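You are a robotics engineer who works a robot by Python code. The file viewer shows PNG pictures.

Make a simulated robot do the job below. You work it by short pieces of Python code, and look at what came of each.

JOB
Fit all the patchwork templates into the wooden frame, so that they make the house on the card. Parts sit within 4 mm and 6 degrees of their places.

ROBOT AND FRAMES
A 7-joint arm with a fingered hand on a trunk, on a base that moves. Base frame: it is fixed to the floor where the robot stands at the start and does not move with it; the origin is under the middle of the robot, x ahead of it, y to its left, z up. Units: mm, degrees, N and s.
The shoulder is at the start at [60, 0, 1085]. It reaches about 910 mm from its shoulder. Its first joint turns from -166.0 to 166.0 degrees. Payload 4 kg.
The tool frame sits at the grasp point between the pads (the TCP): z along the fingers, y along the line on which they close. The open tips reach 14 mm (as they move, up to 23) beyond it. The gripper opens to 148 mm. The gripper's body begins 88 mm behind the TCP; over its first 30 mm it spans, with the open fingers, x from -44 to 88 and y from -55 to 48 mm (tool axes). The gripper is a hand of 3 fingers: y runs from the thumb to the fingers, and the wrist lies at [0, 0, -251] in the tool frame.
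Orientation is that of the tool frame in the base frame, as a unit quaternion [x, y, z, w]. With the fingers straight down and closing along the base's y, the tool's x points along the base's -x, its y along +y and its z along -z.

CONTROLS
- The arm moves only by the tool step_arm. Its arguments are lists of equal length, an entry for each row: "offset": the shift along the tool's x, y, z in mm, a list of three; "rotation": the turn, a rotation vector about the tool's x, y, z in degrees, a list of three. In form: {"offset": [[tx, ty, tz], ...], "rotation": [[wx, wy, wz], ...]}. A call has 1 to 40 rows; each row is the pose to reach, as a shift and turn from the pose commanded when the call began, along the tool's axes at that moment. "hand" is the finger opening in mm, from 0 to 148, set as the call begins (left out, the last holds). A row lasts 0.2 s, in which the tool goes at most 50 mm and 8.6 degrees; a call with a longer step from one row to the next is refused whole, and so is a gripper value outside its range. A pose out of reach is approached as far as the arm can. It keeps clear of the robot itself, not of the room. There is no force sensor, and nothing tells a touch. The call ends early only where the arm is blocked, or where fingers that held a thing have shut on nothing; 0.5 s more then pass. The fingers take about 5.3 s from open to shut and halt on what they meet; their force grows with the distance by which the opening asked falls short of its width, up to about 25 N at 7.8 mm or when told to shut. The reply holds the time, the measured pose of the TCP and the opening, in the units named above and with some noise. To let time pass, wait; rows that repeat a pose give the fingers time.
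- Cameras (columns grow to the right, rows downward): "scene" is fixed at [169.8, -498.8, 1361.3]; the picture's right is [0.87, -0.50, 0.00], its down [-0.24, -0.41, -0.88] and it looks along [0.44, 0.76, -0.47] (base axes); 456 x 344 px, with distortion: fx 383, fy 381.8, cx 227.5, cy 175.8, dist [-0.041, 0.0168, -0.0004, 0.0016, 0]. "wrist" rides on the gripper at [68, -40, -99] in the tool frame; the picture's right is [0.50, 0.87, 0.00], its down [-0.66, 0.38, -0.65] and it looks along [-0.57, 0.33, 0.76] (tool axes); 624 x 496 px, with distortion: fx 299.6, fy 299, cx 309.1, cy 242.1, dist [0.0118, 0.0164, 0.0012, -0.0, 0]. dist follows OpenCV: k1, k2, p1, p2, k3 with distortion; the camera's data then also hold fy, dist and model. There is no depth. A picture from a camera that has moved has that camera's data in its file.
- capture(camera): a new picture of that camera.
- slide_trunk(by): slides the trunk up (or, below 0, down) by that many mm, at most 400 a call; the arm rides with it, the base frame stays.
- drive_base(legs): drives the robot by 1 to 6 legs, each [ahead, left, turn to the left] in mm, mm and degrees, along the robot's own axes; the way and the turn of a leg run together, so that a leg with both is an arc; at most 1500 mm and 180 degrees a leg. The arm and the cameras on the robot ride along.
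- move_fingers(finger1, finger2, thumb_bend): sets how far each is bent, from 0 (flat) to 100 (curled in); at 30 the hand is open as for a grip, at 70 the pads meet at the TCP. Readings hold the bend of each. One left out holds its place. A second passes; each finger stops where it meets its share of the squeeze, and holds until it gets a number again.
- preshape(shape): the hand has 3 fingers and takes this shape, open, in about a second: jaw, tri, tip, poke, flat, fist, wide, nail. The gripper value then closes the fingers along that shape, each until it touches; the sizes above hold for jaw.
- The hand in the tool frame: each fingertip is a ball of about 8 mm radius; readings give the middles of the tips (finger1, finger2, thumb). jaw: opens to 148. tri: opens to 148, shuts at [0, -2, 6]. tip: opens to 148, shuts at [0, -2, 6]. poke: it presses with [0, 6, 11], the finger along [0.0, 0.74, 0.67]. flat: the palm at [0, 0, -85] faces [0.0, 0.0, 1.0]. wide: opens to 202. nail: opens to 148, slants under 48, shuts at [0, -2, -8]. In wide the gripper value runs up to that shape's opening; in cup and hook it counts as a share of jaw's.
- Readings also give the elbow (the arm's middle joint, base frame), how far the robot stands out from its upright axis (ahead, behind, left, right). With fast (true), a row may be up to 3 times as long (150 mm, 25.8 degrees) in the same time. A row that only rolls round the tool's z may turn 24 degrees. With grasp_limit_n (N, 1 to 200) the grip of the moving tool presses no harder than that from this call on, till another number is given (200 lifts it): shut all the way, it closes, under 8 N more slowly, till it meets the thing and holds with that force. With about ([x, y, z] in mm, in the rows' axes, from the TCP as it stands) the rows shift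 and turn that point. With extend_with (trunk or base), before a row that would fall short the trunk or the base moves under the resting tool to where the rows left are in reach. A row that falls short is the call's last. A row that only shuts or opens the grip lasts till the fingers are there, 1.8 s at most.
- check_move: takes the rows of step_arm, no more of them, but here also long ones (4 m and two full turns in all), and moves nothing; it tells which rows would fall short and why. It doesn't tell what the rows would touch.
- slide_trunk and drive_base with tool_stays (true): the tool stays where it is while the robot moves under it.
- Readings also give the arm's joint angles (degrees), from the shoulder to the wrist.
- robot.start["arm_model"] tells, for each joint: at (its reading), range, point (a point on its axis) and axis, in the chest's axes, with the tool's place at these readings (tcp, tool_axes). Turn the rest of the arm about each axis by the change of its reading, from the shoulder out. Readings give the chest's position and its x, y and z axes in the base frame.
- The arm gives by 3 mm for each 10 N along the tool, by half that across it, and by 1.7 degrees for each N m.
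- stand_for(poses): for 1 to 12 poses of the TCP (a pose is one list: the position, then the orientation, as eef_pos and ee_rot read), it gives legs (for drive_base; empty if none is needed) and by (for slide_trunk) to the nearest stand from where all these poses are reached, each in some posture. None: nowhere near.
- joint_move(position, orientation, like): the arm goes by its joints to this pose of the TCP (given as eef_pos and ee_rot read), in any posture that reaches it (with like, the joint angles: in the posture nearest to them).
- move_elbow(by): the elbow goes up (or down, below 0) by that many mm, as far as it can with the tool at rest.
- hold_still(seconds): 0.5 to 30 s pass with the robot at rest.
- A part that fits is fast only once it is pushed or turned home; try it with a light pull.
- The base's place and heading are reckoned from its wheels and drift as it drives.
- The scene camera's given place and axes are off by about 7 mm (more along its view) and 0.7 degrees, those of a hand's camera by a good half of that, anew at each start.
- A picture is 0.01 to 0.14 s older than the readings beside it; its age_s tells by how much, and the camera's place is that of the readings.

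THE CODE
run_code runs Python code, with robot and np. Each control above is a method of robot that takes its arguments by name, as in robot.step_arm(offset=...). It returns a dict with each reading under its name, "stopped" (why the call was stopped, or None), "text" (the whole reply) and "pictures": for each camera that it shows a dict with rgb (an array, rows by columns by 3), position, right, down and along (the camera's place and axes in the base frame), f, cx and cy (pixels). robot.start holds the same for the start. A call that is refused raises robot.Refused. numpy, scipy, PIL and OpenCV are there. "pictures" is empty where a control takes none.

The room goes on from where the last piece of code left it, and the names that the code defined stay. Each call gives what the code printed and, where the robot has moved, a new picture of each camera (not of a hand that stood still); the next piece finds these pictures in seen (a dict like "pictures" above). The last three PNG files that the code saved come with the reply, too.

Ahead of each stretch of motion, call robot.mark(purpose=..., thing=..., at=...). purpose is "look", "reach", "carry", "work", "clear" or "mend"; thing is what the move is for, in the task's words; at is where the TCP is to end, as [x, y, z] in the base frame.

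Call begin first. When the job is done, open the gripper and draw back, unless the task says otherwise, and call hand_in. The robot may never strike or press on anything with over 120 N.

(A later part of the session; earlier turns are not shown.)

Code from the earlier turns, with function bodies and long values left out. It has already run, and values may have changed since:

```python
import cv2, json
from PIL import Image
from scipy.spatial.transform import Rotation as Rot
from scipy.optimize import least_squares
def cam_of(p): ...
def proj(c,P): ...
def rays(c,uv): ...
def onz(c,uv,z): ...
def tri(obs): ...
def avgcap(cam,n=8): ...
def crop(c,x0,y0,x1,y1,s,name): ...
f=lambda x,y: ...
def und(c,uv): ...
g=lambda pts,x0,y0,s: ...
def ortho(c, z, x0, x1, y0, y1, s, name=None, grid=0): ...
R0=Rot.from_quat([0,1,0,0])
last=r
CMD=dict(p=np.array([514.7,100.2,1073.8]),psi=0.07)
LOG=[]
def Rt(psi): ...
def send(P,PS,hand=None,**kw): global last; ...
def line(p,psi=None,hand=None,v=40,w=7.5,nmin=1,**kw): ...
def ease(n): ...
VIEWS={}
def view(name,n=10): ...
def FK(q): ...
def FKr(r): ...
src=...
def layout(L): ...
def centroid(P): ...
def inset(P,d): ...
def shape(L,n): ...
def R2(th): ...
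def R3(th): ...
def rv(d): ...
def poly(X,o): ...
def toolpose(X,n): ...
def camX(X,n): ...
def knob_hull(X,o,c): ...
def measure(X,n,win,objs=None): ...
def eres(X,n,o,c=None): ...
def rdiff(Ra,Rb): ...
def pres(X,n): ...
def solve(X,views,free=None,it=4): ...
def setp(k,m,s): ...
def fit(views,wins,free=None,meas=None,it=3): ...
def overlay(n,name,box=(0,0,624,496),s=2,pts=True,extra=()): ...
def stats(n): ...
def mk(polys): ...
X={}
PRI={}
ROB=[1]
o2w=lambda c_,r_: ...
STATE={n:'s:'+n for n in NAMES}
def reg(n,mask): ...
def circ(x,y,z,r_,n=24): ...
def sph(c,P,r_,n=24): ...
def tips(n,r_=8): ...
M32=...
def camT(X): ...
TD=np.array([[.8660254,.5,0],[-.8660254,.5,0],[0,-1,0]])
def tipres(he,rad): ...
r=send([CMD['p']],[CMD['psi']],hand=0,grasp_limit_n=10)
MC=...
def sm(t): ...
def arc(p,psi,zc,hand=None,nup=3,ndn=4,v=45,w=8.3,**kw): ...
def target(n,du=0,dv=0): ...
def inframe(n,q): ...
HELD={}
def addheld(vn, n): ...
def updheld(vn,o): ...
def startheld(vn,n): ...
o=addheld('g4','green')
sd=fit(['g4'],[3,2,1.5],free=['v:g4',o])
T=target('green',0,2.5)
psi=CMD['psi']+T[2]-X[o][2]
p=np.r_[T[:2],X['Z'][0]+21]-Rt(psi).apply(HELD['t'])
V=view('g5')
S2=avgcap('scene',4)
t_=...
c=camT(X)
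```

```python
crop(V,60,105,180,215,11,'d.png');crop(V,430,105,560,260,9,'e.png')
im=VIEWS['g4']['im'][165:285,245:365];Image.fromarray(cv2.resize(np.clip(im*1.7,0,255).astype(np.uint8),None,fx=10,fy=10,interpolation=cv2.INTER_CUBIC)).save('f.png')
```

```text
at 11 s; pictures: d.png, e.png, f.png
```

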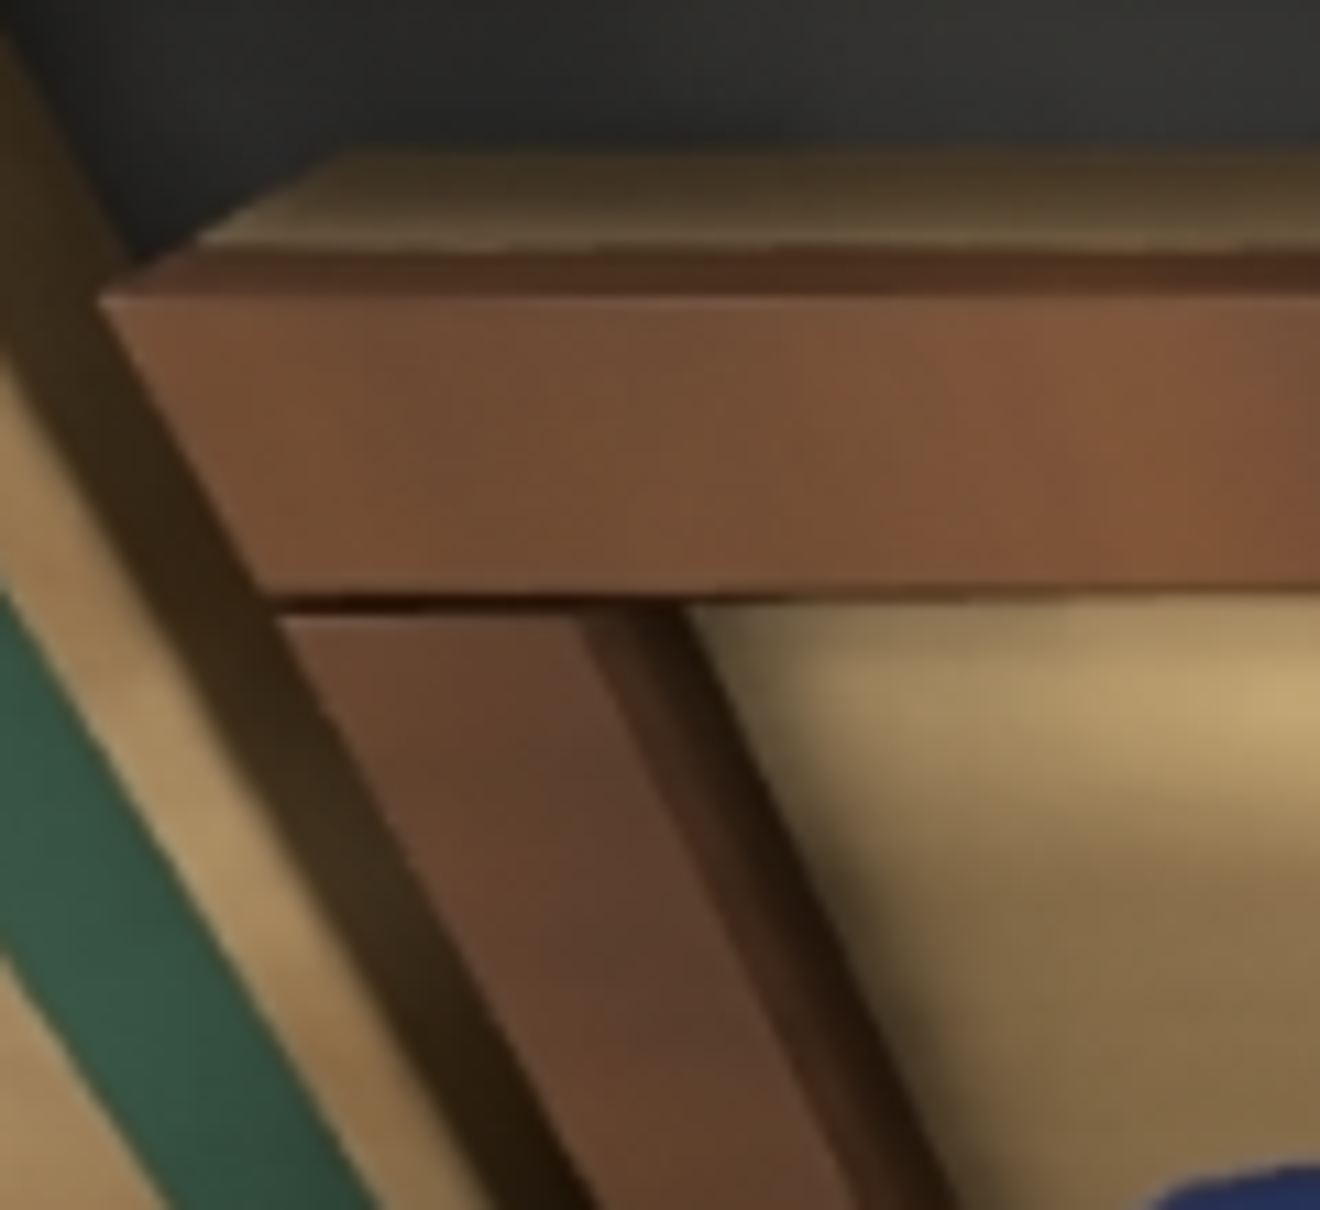

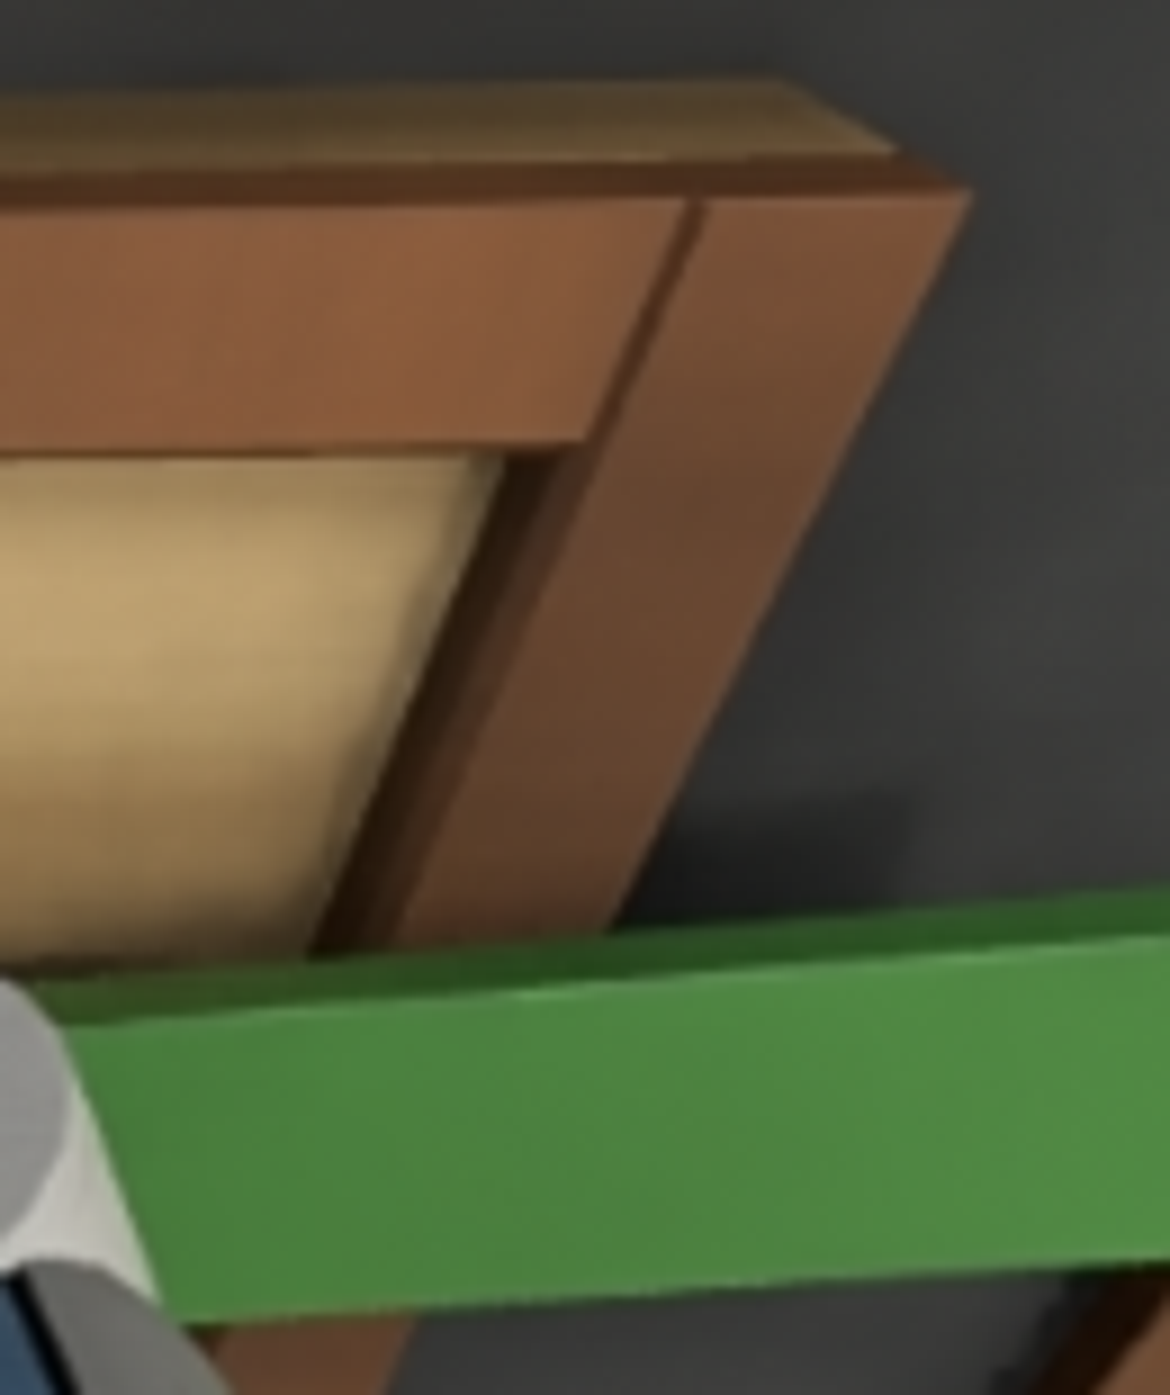

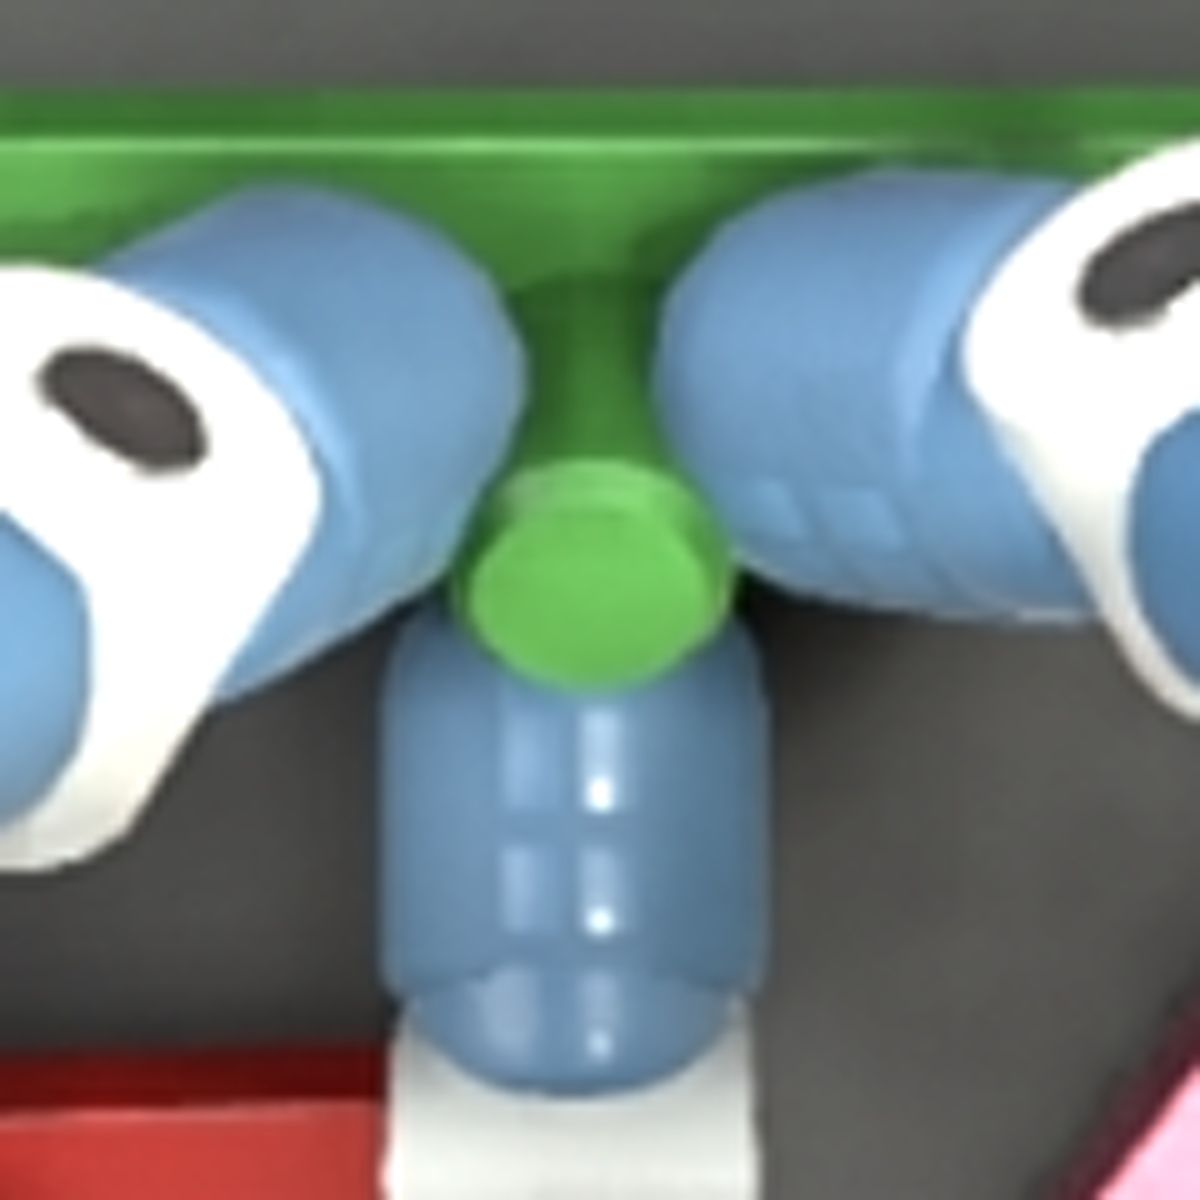

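```python
src=src.replace("if o=='fin': P=SQ[::-1]*X['F'][3];q=X['F'];z=X['Z'][0]+X['Z'][1]\n","if o=='fin': P=SQ[::-1]*(X['F'][3]+2*X['F'][5]);q=X['F'];z=X['Z'][0]+X['Z'][1]\n    elif o=='finm': P=SQ[::-1]*X['F'][3];q=X['F'];z=X['Z'][0]+X['Z'][1]-X['F'][6]\n")
src=src.replace("""            if o=='finb': ok&=side>2.0
            elif o=='fin' or o[0] in 'ph'""","""            tv=((Q-c['t'])@n3)/(c['t'][2]-Q[:,2])
            if o=='finb': ok&=side>0.5
            elif o=='finm': ok&=(tv>0.02)&(tv<.25)
            elif o=='fin': ok&=(tv>.65)|(side>1.5)
            elif o[0] in 'ph'""")
src=src.replace("if o=='finb': sc=gy","if o in('finb','finm'): sc=gy")
exec(src)
setp('F',list(X['F'][:5])+[1.2,2.5],[20,20,10,10,3,.5,.5])
for n,v in VIEWS.items(): v['objs']=['finm']+v['objs']
def reg(n,mask):
    v=VIEWS[n];v['mask']=mask;v['objs']=['fin','finm','finb','fout']+list(STATE.values());setp('v:'+n,[0]*6,[3,3,3,1,1,1])
    v['obs']={}; solve(X,[n],['v:'+n],2)
c=camX(X,'g5')
a=onz(c,g([(1771,618),(1707,732)],0,0,3),X['Z'][0]+18.5);b=onz(c,g([(771,796)],0,0,3),X['Z'][0]+10);print(a,b)
ce=(a[0]+b[0])/2;d=b[0]-a[1];th=np.degrees(np.arctan2(d[1],d[0]))+90
o='h:green:fell';setp(o,[ce[0],ce[1],th,ce[2],2.7,0],[5,5,5,2,2,1]);VIEWS['g5']['objs'].append(o)
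fit(['g5'],[4,3,2],free=[o])
sd=fit(list(VIEWS),[2,1.5,1.5])
def summ(sd=None):
    for k in ('HE','Z','L','F','B'): print(k,X[k].round(4 if k=='L' else 2),sd[k].round(2) if sd and k in sd else '')
summ(sd);print(X[o].round(2),sd[o].round(2));stats('g5')
overlay('g5','a.png',(0,80,624,420),3)
c=camT(X)
for nm,uv,i,sg in (('f1 distal',(361,191.5),0,-1),('f1 mid',(425,224.5),0,-1),('th distal',(257,205.7),2,1),('th mid',(170,224.5),2,1)):
    d=rays(c,uv)[0];nn=np.cross([0,0,1],TD[i])*sg;s=(9.5-c['t']@nn)/(d@nn);P=c['t']+s*d;print(nm,P@TD[i],P[2])
```

```text
[[487.90683954 112.81195061 788.89139861]
 [513.11392102 119.13757364 788.89139861]] [[553.1366104  -58.11220962 780.39139861]]
HE [ 0.21  2.96 -2.28 -0.02 -0.28 -0.08] [0.53 0.54 0.39 0.05 0.07 0.08]
Z [770.38  12.31   5.75  10.  ] [0.35 0.13 0.14 1.  ]
L [179.6846   0.144    0.556    0.8335   0.1557   0.3225   0.6113   0.7779   0.5001   0.305 ] [0.27 0.   0.   0.   0.   0.   0.   0.   0.   0.04]
F [567.32 -24.75   5.68 180.12  13.83   1.37   2.43] [0.63 0.58 0.09 0.26 0.09 0.12 0.5 ]
B [0.13] [0.04]
[519.9   26.44  13.21 786.64   2.9   -0.02] [0.81 0.9  0.75 0.54 0.69 0.59]
g5 [-1.11 -0.33 -1.35  0.11 -0.13 -0.19] {'fin': (23, 0.06), 'finb': (53, 0.17), 'fout': (97, 0.09), 's:redR': (22, 0.1), 's:pink': (28, 0.11), 's:brown': (48, 0.14), 's:blueL': (12, 0.08), 's:blueM': (10, 0.09), 's:grey': (8, 0.12), 'h:green:fell': (47, 0.07)}
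f1 distal 29.941556643166493 -11.42226193242108
f1 mid 43.870036838929934 -39.38461646106205
th distal 22.61006215379586 -14.691641890454733
th mid 43.71150803075818 -39.15205722645937
at 11 s; pictures: a.png
```

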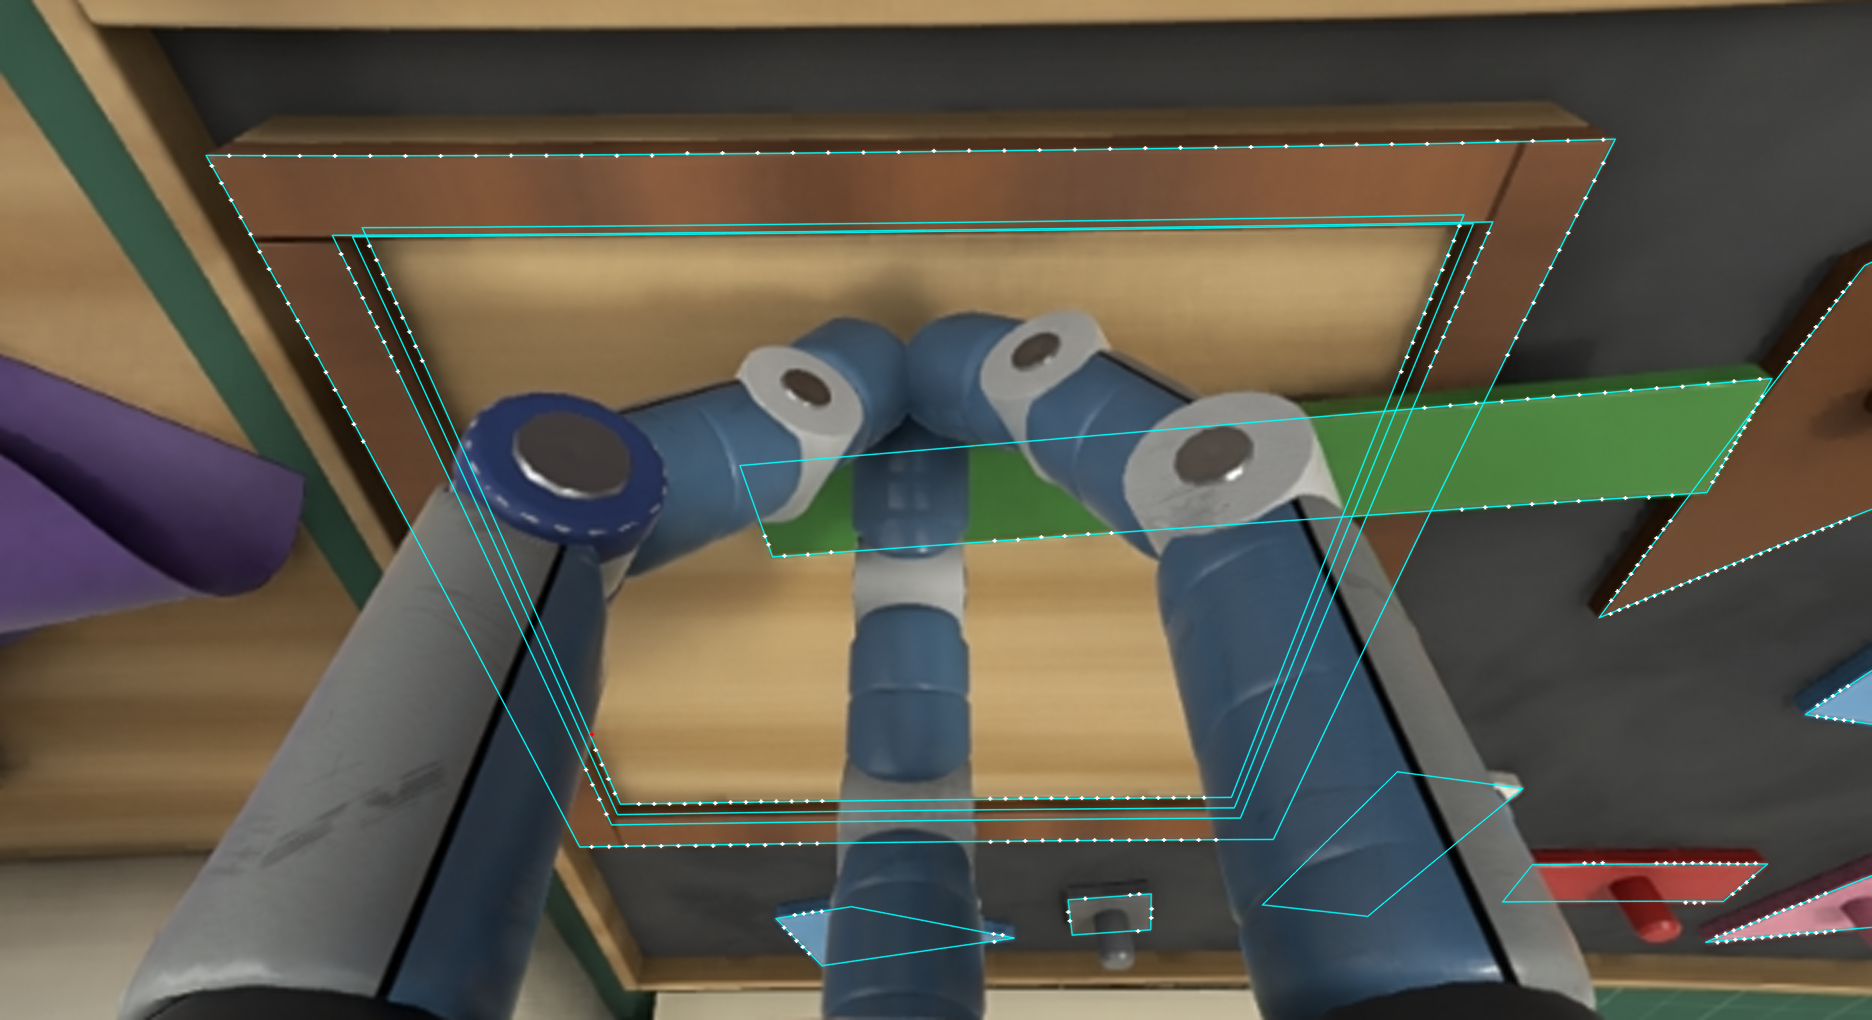

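```python
c=camX(X,'g5');Pc=poly(X,'fout')
for P,uvs in ((Pc[0],g([(973,192),(897,150),(780,78)],430,105,9)),(Pc[1],g([(98,297),(198,243),(343,148)],60,105,11))):
    print([round(float(least_squares(lambda z:proj(c,[P[0],P[1],z[0]])[0]-uv,[780]).x[0]-X['Z'][0]),2) for uv in uvs])
CMD['tilt']=np.zeros(2)
def RT(psi,tilt): return Rot.from_rotvec([tilt[0],tilt[1],0],degrees=True)*Rt(psi)
def send(P,PS,hand=None,tilt=None,**kw):
    global last
    t0_=CMD['tilt'];t1=t0_ if tilt is None else np.array(tilt,float)
    Ri=RT(CMD['psi'],t0_).inv();n=len(P)
    off=[Ri.apply(np.array(p)-CMD['p']).tolist() for p in P]
    rot=[(Ri*RT(s,t0_+(t1-t0_)*sm((i+1)/n))).as_rotvec(degrees=True).round(6).tolist() for i,s in enumerate(PS)]
    a=dict(offset=off,rotation=rot,**kw)
    if hand is not None: a['hand']=hand
    r=robot.step_arm(**a)
    if r['stopped']: print('STOPPED',r['text'])
    CMD['p']=np.array(P[-1],float);CMD['psi']=float(PS[-1]);CMD['tilt']=t1
    last=r
    e=(Rot.from_quat(r['ee_rot'])*RT(CMD['psi'],t1).inv()).as_rotvec(degrees=True)
    LOG.append(dict(p=CMD['p'].copy(),psi=CMD['psi'],r={k:v for k,v in r.items() if k!='pictures'}))
    ft=np.array(r['fingertips'])
    print('t',r['time_s'],'cmd',CMD['p'].round(1),round(CMD['psi'],1),'err',(np.array(r['eef_pos'])-CMD['p']).round(1),e.round(2),'w',r['width'],'tip r',(ft*TD).sum(1).round(1),'z',ft[:,2],'j7',r['joint angles'][6])
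    if r['stopped']: raise RuntimeError('stopped')
    return r
def view(name,n=10):
    c=avgcap('wrist',n); c.pop('raw'); c['cmd']=(CMD['p'].copy(),CMD['psi']); c['Rc']=RT(CMD['psi'],CMD['tilt']).as_matrix(); c['r']={k:v for k,v in last.items() if k!='pictures'}; c['name']=name
    VIEWS[name]=c; return c
d=X['v:g5'];CMD['p']=CMD['p']+d[:3]*.7;CMD['psi']+=d[5]*.7;CMD['tilt']=d[3:5]*.7
q=X[o];nz=rv([q[4],q[5],0])[:,2];K0=np.array([q[0],q[1],q[3]])
robot.mark(purpose="mend",thing="green template",at=(K0+17*nz).round(0).tolist())
line(K0+40*nz,q[2]-30,hand=32,tilt=[2.9,.5],nmin=5,v=20)
V=view('g6');reg('g6',M32);V['objs'].append(o)
fit(['g6'],[6,4,2],free=['v:g6',o]);sd=fit(list(VIEWS),[1.5,1.5],meas=['g6']);summ(sd);print(X[o].round(2),sd[o].round(2));stats('g6')
overlay('g6','a.png',(0,40,624,420),3)
```

```text
[12.18, 5.76, -5.46]
[12.24, 5.59, -5.63]
t 12.8 cmd [519.9  24.4 826.6] -16.8 err [ 0.4 -0.9  1.6] [ 0.08  0.1  -0.01] w 32.8 tip r [23.  23.9 24. ] z [6.3 5.8 5.5] j7 -86.7
HE [ 0.23  2.91 -2.11 -0.01 -0.33 -0.04] [0.53 0.54 0.38 0.04 0.06 0.07]
Z [770.46  12.24   5.78  10.  ] [0.34 0.11 0.1  1.  ]
L [179.5901   0.1441   0.556    0.8334   0.1557   0.3225   0.6115   0.7776   0.5002   0.3309] [0.24 0.   0.   0.   0.   0.   0.   0.   0.   0.03]
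F [567.64 -24.56   5.71 180.03  13.8    1.38   2.04] [0.6  0.57 0.08 0.23 0.07 0.09 0.39]
B [0.16] [0.03]
[519.98  26.92  12.9  786.81   2.59  -0.26] [0.57 0.59 0.13 0.37 0.19 0.33]
g6 [-0.08 -0.96  0.13  0.12  0.14 -0.02] {'fin': (40, 0.08), 'finm': (35, 0.06), 'finb': (62, 0.08), 'fout': (64, 0.07), 's:yellow': (28, 0.06), 's:redR': (2, 0.11), 's:orange': (30, 0.07), 's:white': (52, 0.08), 's:pink': (8, 0.08), 's:brown': (80, 0.05), 's:blueL': (48, 0.16), 's:blueM': (46, 0.04), 'h:green:fell': (62, 0.09)}
at 13 s; pictures: scene, wrist, a.png
```

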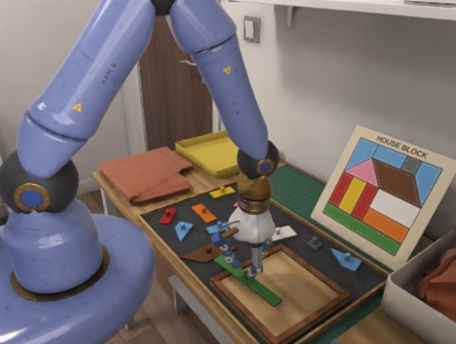

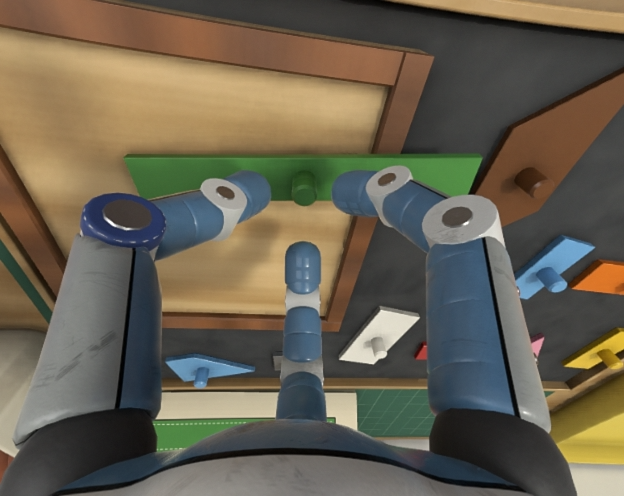

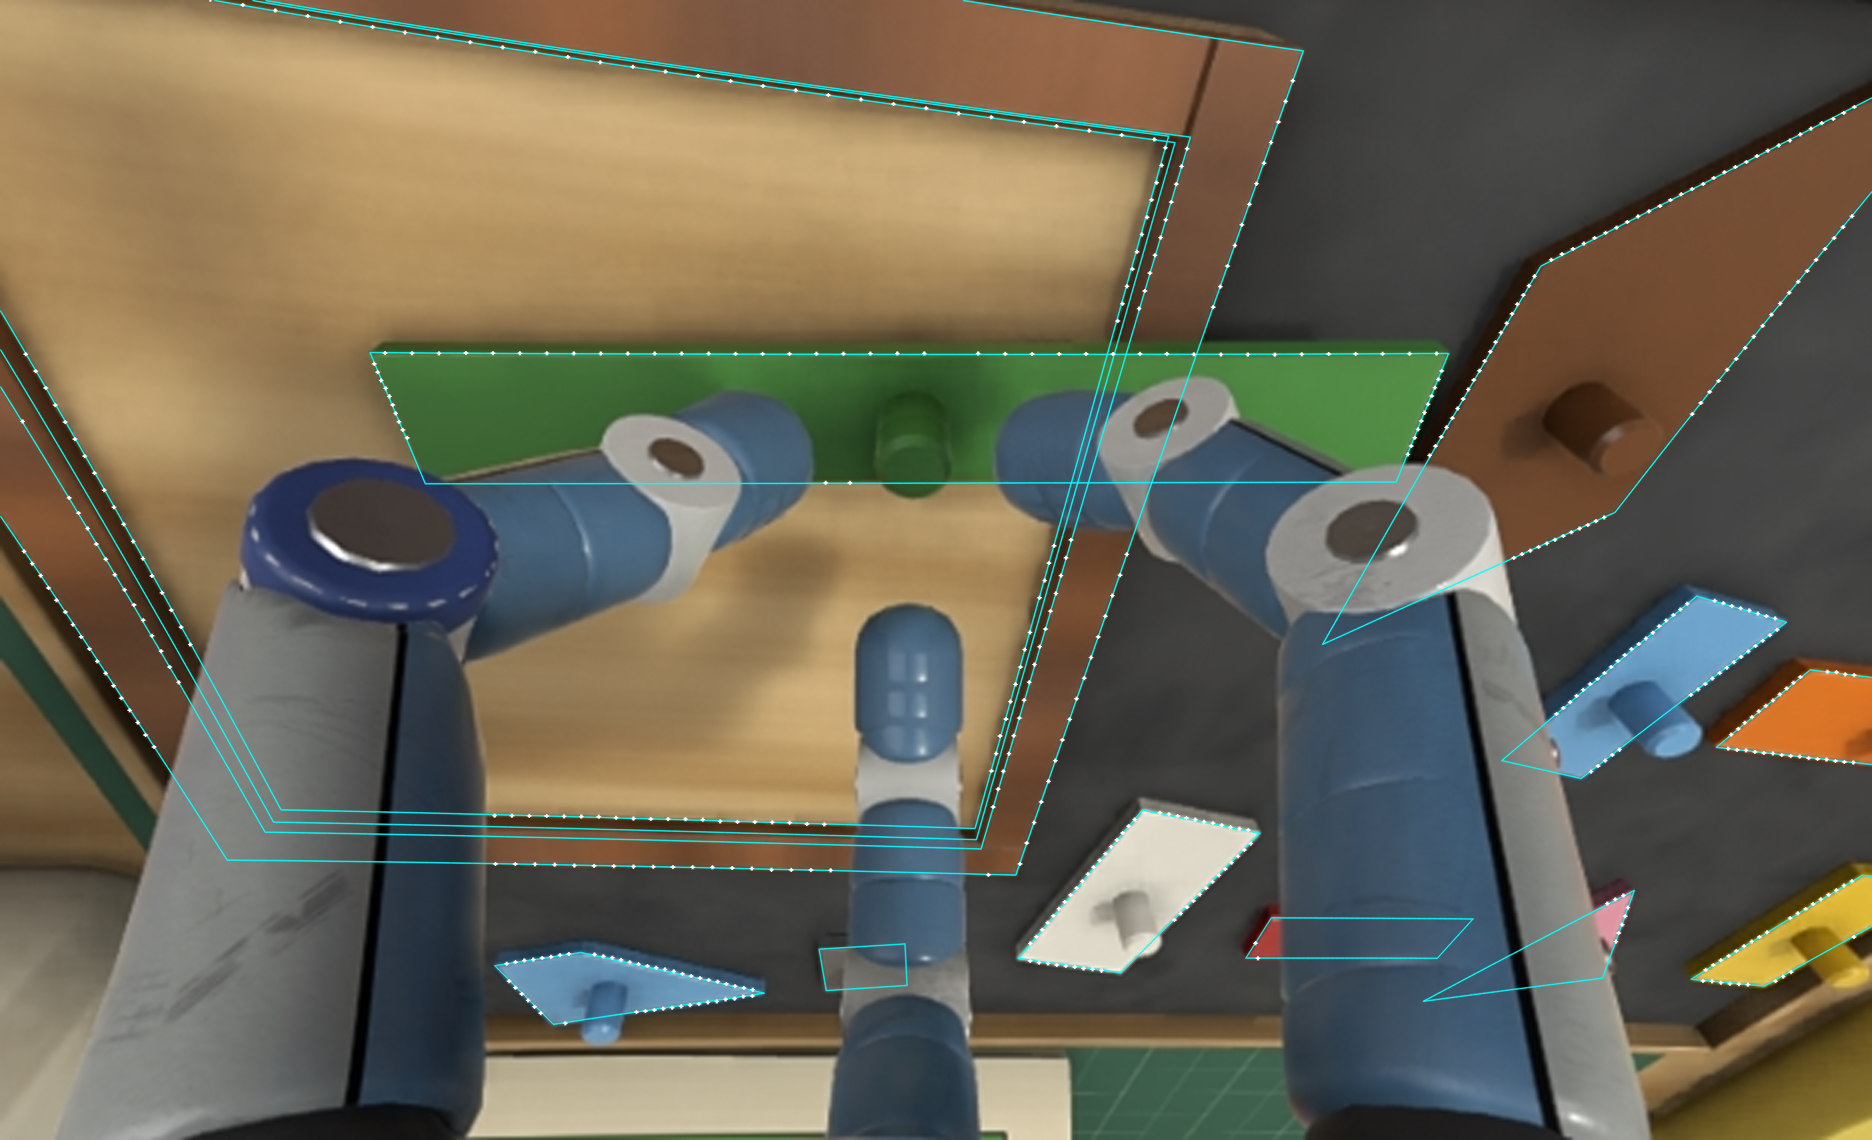

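```python
PRI['Z']=(np.array([770,12,6,12]),[10,5,2,.3]);X['Z'][3]=12
q=X[o];nz=rv([q[4],q[5],0])[:,2];K0=np.array([q[0],q[1],q[3]])
line(K0+15.8*nz-X['v:g6'][:3]*.6,CMD['psi'],tilt=[2.6,0.0],nmin=4,v=12)
V=view('g7');reg('g7',M32);V['objs'].append(o);fit(['g7'],[5,3,1.5],free=['v:g7']);stats('g7')
p,R=toolpose(X,'g7');print('knob in tool',R.T@(K0-p))
r=send([CMD['p']],[CMD['psi']],hand=9,grasp_limit_n=8);print(r['bend'])
V=view('g8')
def gripimg(ns,name):
    Image.fromarray(np.hstack([cv2.resize(np.clip(VIEWS[n]['im'][160:300,230:390]*1.3,0,255).astype(np.uint8),None,fx=4,fy=4,interpolation=cv2.INTER_CUBIC) for n in ns])).save(name)
gripimg(['g4','g8'],'a.png')
```

```text
t 14.0 cmd [520.   26.8 802.5] -16.8 err [-0.5 -0.5  0.9] [ 0.22  0.28 -0.12] w 32.9 tip r [23.  23.9 24. ] z [6.3 5.8 5.5] j7 -85.9
g7 [-0.87 -0.59  0.79  0.16  0.18 -0.09] {'fin': (41, 0.06), 'finm': (35, 0.07), 'finb': (56, 0.14), 'fout': (62, 0.06), 's:yellow': (23, 0.09), 's:orange': (17, 0.07), 's:white': (53, 0.07), 's:pink': (15, 0.13), 's:brown': (70, 0.1), 's:blueL': (44, 0.14), 's:blueM': (58, 0.07), 's:grey': (3, 0.24), 'h:green:fell': (42, 0.14)}
knob in tool [-0.9201669   0.21025404 16.50683273]
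t 15.0 cmd [520.   26.8 802.5] -16.8 err [-0.6 -0.7  0.3] [ 0.2   0.17 -0.12] w 15.8 tip r [11.6 11.5 11.5] z [3.3 4.2 3.9] j7 -85.9
[69.0, 69.0, 66.0]
at 15 s; pictures: scene, wrist, a.png
```

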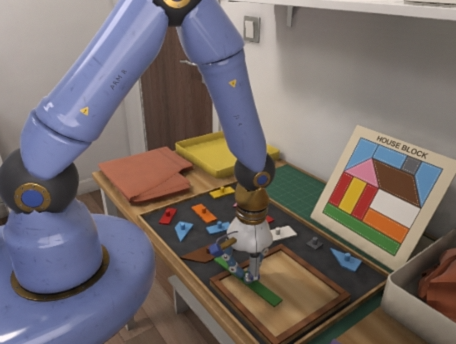

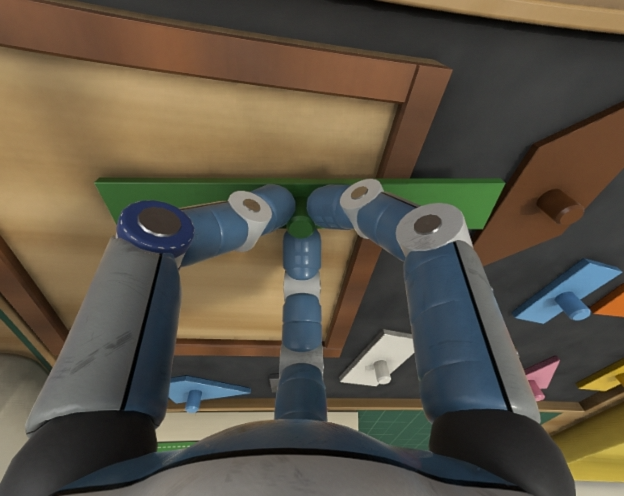

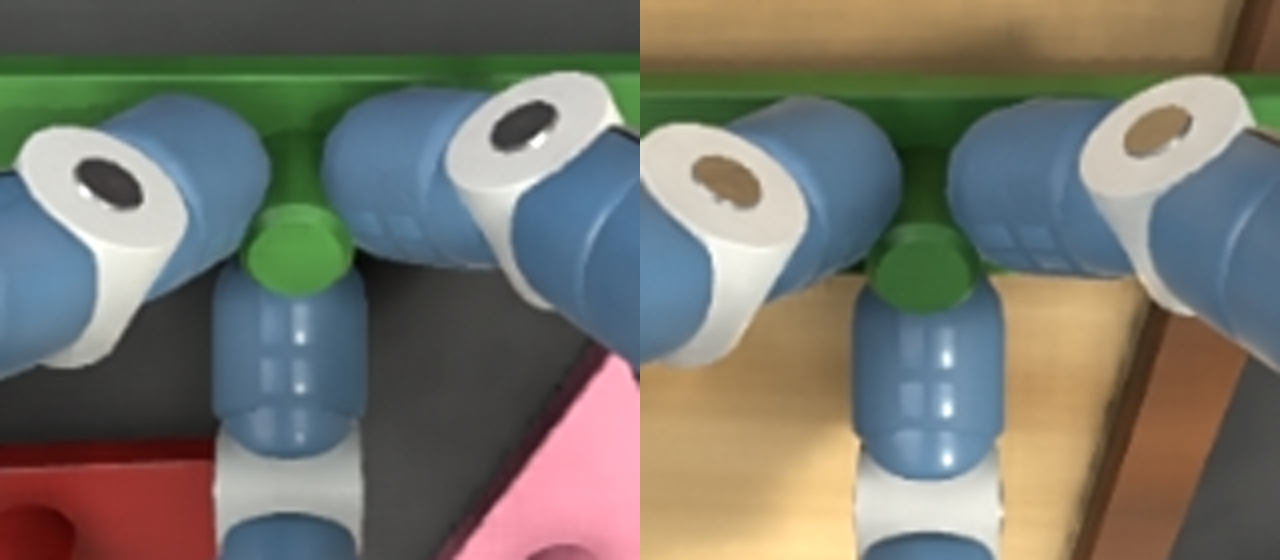

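```python
def heldfit(vn,n,sig=(2,2,3,2,2,2),w0=6):
    reg(vn,MC);o=addheld(vn,n)
    for w_ in (6,4,2):
        ROB[0]=w_/4;measure(X,vn,w_);VIEWS[vn]['obs'].pop(o,None);solve(X,[vn],['v:'+vn]);addheld(vn,n)
    PRI[o]=(PRI[o][0],list(sig))
    fit([vn],[w0,4,3],free=[o]);sd=fit([vn],[2,1.5],free=['v:'+vn,o]);stats(vn)
    print(o,X[o].round(2),sd[o].round(2));updheld(vn,o)
    return o
q=X['h:green:fell'];p,R=toolpose(X,'g7');HELD.update(t=R.T@(K0-p)-[0,0,2],R=R.T@rv([q[4],q[5],0])@R3(q[2]))
print([ (p['age_s'],p['position'].tolist()) for p in V['ps']])
V=view('g8');o=heldfit('g8','green')
overlay('g8','a.png',(60,130,540,300),4)
```

```text
[(0.021, [443.1, 3.4, 900.6]), (0.021, [443.1, 3.4, 900.6]), (0.021, [443.1, 3.4, 900.6]), (0.021, [443.1, 3.4, 900.6]), (0.021, [443.1, 3.4, 900.6]), (0.021, [443.1, 3.4, 900.6]), (0.021, [443.1, 3.4, 900.6]), (0.021, [443.1, 3.4, 900.6]), (0.021, [443.1, 3.4, 900.6]), (0.021, [443.1, 3.4, 900.6])]
g8 [-0.7  -0.55 -0.38  0.19  0.21 -0.04] {'fin': (46, 0.05), 'finb': (63, 0.08), 'fout': (60, 0.07), 's:yellow': (22, 0.1), 's:orange': (15, 0.1), 's:white': (42, 0.1), 's:pink': (19, 0.08), 's:brown': (81, 0.1), 's:blueL': (34, 0.18), 's:blueM': (64, 0.09), 's:grey': (3, 0.02), 'h:green:g8': (59, 0.06)}
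h:green:g8 [520.32  26.97  12.96 786.79   2.8   -0.29] [0.17 0.72 0.35 0.08 0.56 0.61]
in hand [-1.07  0.31 15.36] change [-0.15  0.1   0.85] [-0.2  -0.   -0.01]
at 15 s; pictures: a.png
```

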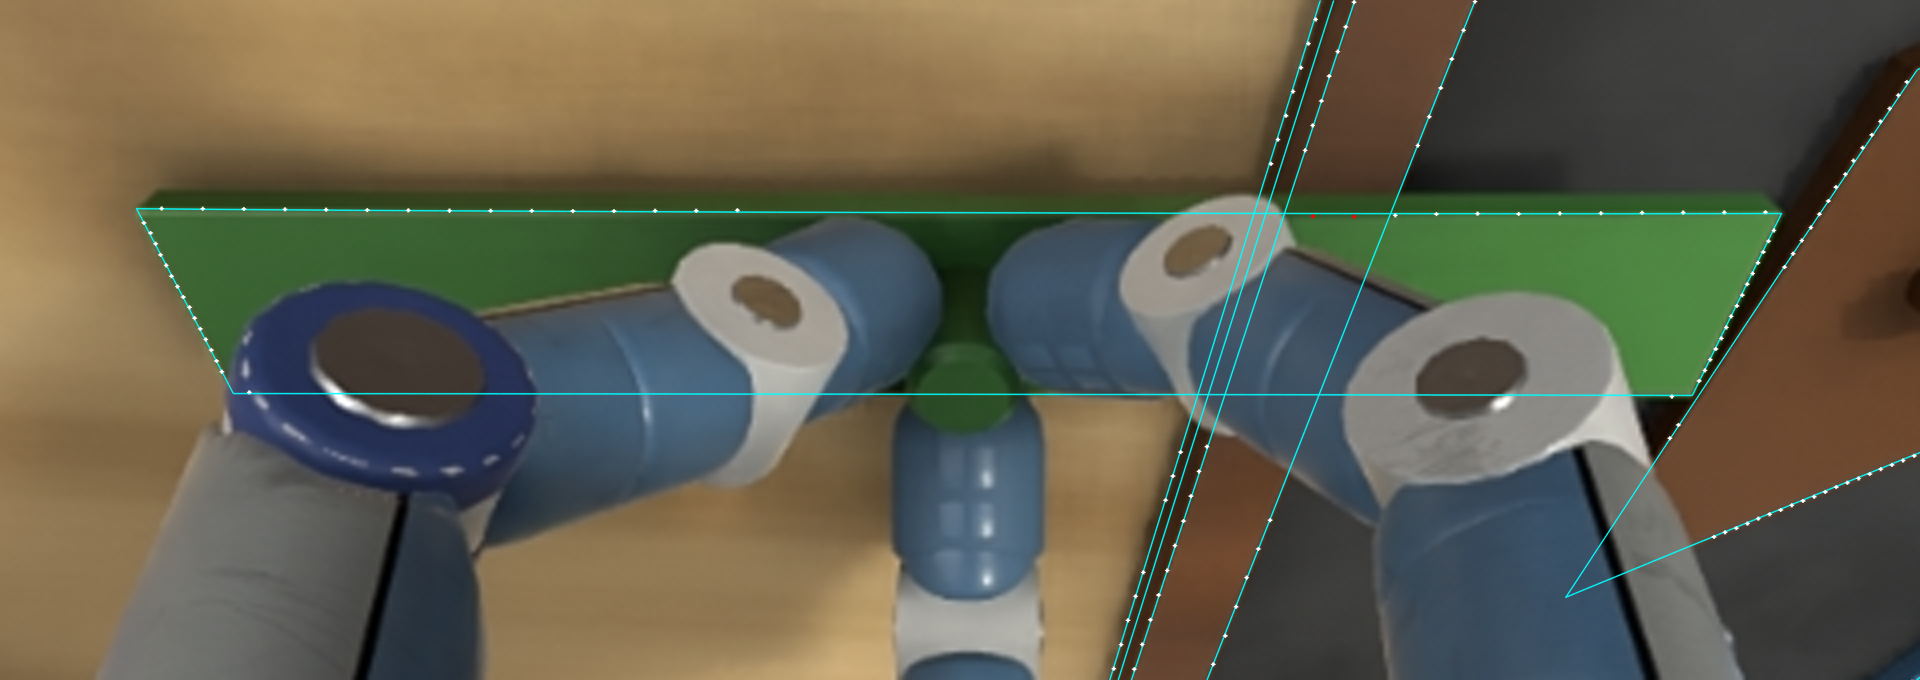

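```python
def pose_for(n,du,dv,h,level=True):
    # tool pose that puts the held piece level at its place, h mm above its seat
    T=target(n,du,dv);Rw=R3(T[2])@HELD['R'].T
    M=Rw@R0.as_matrix().T;psi=np.degrees(np.arctan2(M[1,0]-M[0,1],M[0,0]+M[1,1]))
    tilt=rdiff(Rw,Rt(psi).as_matrix())[:2] if level else np.zeros(2)
    return np.r_[T[:2],X['Z'][0]+X['Z'][3]+h]-RT(psi,tilt).apply(HELD['t']),psi,tilt
p,psi,tilt=pose_for('green',0,3,10);print(p,psi,tilt)
robot.mark(purpose="carry",thing="green template",at=(p-[3,0,10]).round(0).tolist())
arc(p,psi,812,nup=3,ndn=2,v=20,tilt=[0,0])
V=view('g9');o=heldfit('g9','green');print(inframe('green',X[o]))
overlay('g9','a.png',(60,110,540,300),4);gripimg(['g8','g9'],'b.png')
```

```text
[493.17662123 -31.77277853 807.83384508] -24.087390094683595 [0.05057932 0.49478134]
t 17.1 cmd [493.2 -31.8 807.8] -24.1 err [ 0.3 -0.3 -1. ] [ 0.11 -0.02 -0.4 ] w 14.8 tip r [11.6 11.5 11.5] z [3.3 4.2 3.9] j7 -86.1
g9 [ 0.28 -0.27 -0.19  0.15 -0.03 -0.29] {'fin': (6, 0.12), 'finb': (35, 0.19), 'fout': (107, 0.11), 's:redR': (24, 0.09), 's:pink': (27, 0.12), 's:brown': (61, 0.13), 's:blueL': (13, 0.07), 's:blueM': (7, 0.03), 's:grey': (8, 0.15), 'h:green:g9': (59, 0.09)}
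h:green:g9 [494.46 -32.15   5.48 792.26   0.43  -0.49] [0.1  0.69 0.34 0.08 0.57 0.55]
in hand [-0.97  0.28 15.38] change [ 0.1  -0.03  0.02] [-0.29  0.16 -0.06]
[ 0.26932786  3.29125209 -0.22960594]
at 17 s; pictures: scene, wrist, a.png, b.png
```

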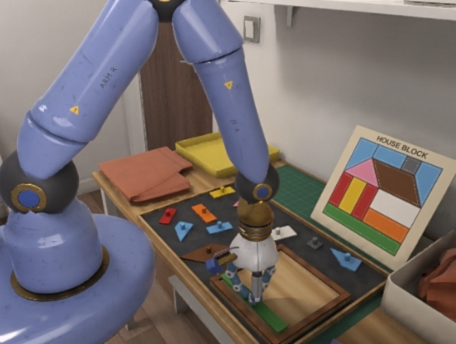

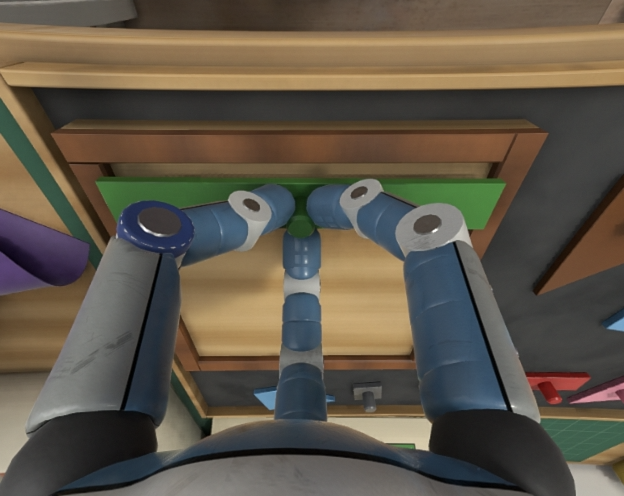

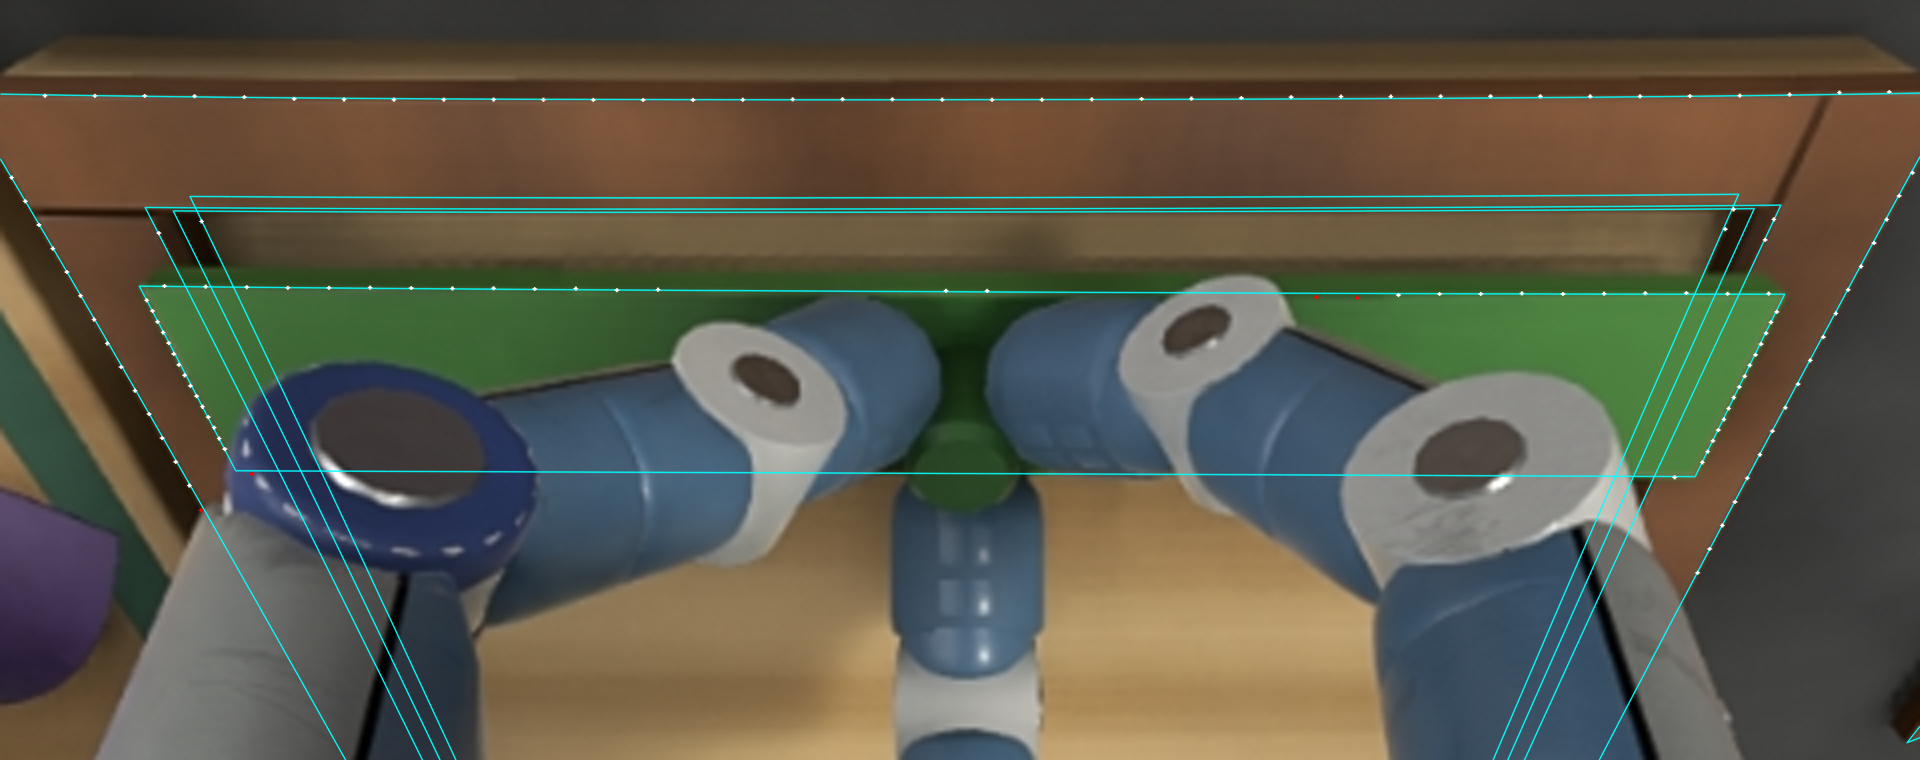

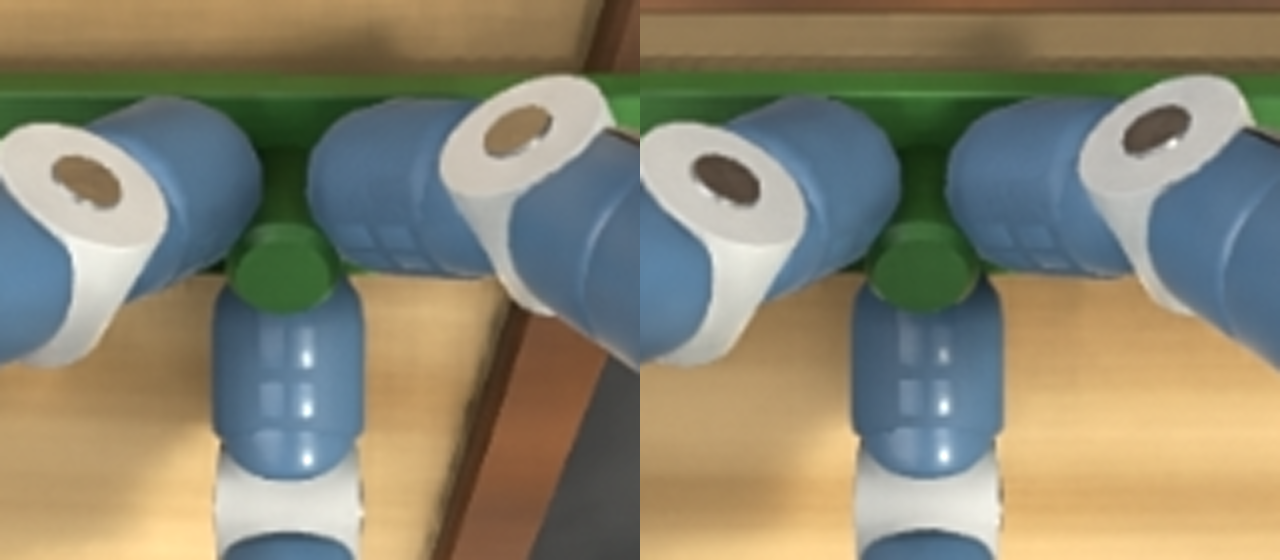

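```python
def seat(n,o,vn,du,dv,h=-0.2,via=(0,1),k=.6,tilt=None):
    # lower from the hover pose; the last rows slide it home from the side 'via'
    q=X[o];e=X['v:'+vn];T=target(n,du,dv)
    dth=(T[2]-q[2]+180)%360-180
    psi=CMD['psi']+dth+(1-k)*e[5]
    tl=CMD['tilt'] if tilt is None else np.array(tilt)
    p=np.r_[T[:2],X['Z'][0]+X['Z'][3]+h]-RT(psi,tl).apply(HELD['t'])-k*e[:3]
    pv=p+np.r_[R2(T[2])@np.array(via,float),0];p0=CMD['p'].copy()
    a=[.45,.85,1,1,1,1];b=[0,0,0,.15,.65,1];z=[.15,.42,.7,.88,.96,1]
    P=[np.r_[p0[:2]+(pv-p0)[:2]*a_+(p-pv)[:2]*b_,p0[2]+(p-p0)[2]*z_] for a_,b_,z_ in zip(a,b,z)]
    return send(P,[CMD['psi']+(psi-CMD['psi'])*a_ for a_ in a],tilt=tl)
seat('green',o,'g9',0,-0.4,via=(0,1.2))
V=view('g10');o=heldfit('g10','green',sig=(2,2,3,1,1,1));print(inframe('green',X[o]),X[o][3]-X['Z'][0])
overlay('g10','a.png',(60,130,540,300),4);crop(V,60,130,540,300,4,'b.png')
```

```text
t 18.4 cmd [489.6 -31.9 797.8] -24.0 err [ 1.  -0.6  0.1] [ 0.09 -0.14 -0.51] w 14.7 tip r [11.6 11.5 11.5] z [3.3 4.2 3.9] j7 -86.1
g10 [-0.52  0.19  0.37  0.1  -0.05 -0.34] {'fin': (5, 0.13), 'finb': (32, 0.29), 'fout': (106, 0.1), 's:redR': (22, 0.1), 's:pink': (28, 0.09), 's:brown': (57, 0.14), 's:blueL': (13, 0.14), 's:blueM': (4, 0.11), 's:grey': (7, 0.12), 'h:green:g10': (59, 0.05)}
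h:green:g10 [490.48 -31.99   5.63 782.69   0.04  -1.01] [0.09 0.6  0.29 0.08 0.5  0.47]
in hand [-1.37  0.34 15.44] change [-0.4   0.06  0.06] [ 0.11 -0.6  -0.08]
[-0.29376587 -0.65589211 -0.08650933] 12.226557577852759
at 18 s; pictures: scene, wrist, a.png, b.png
```

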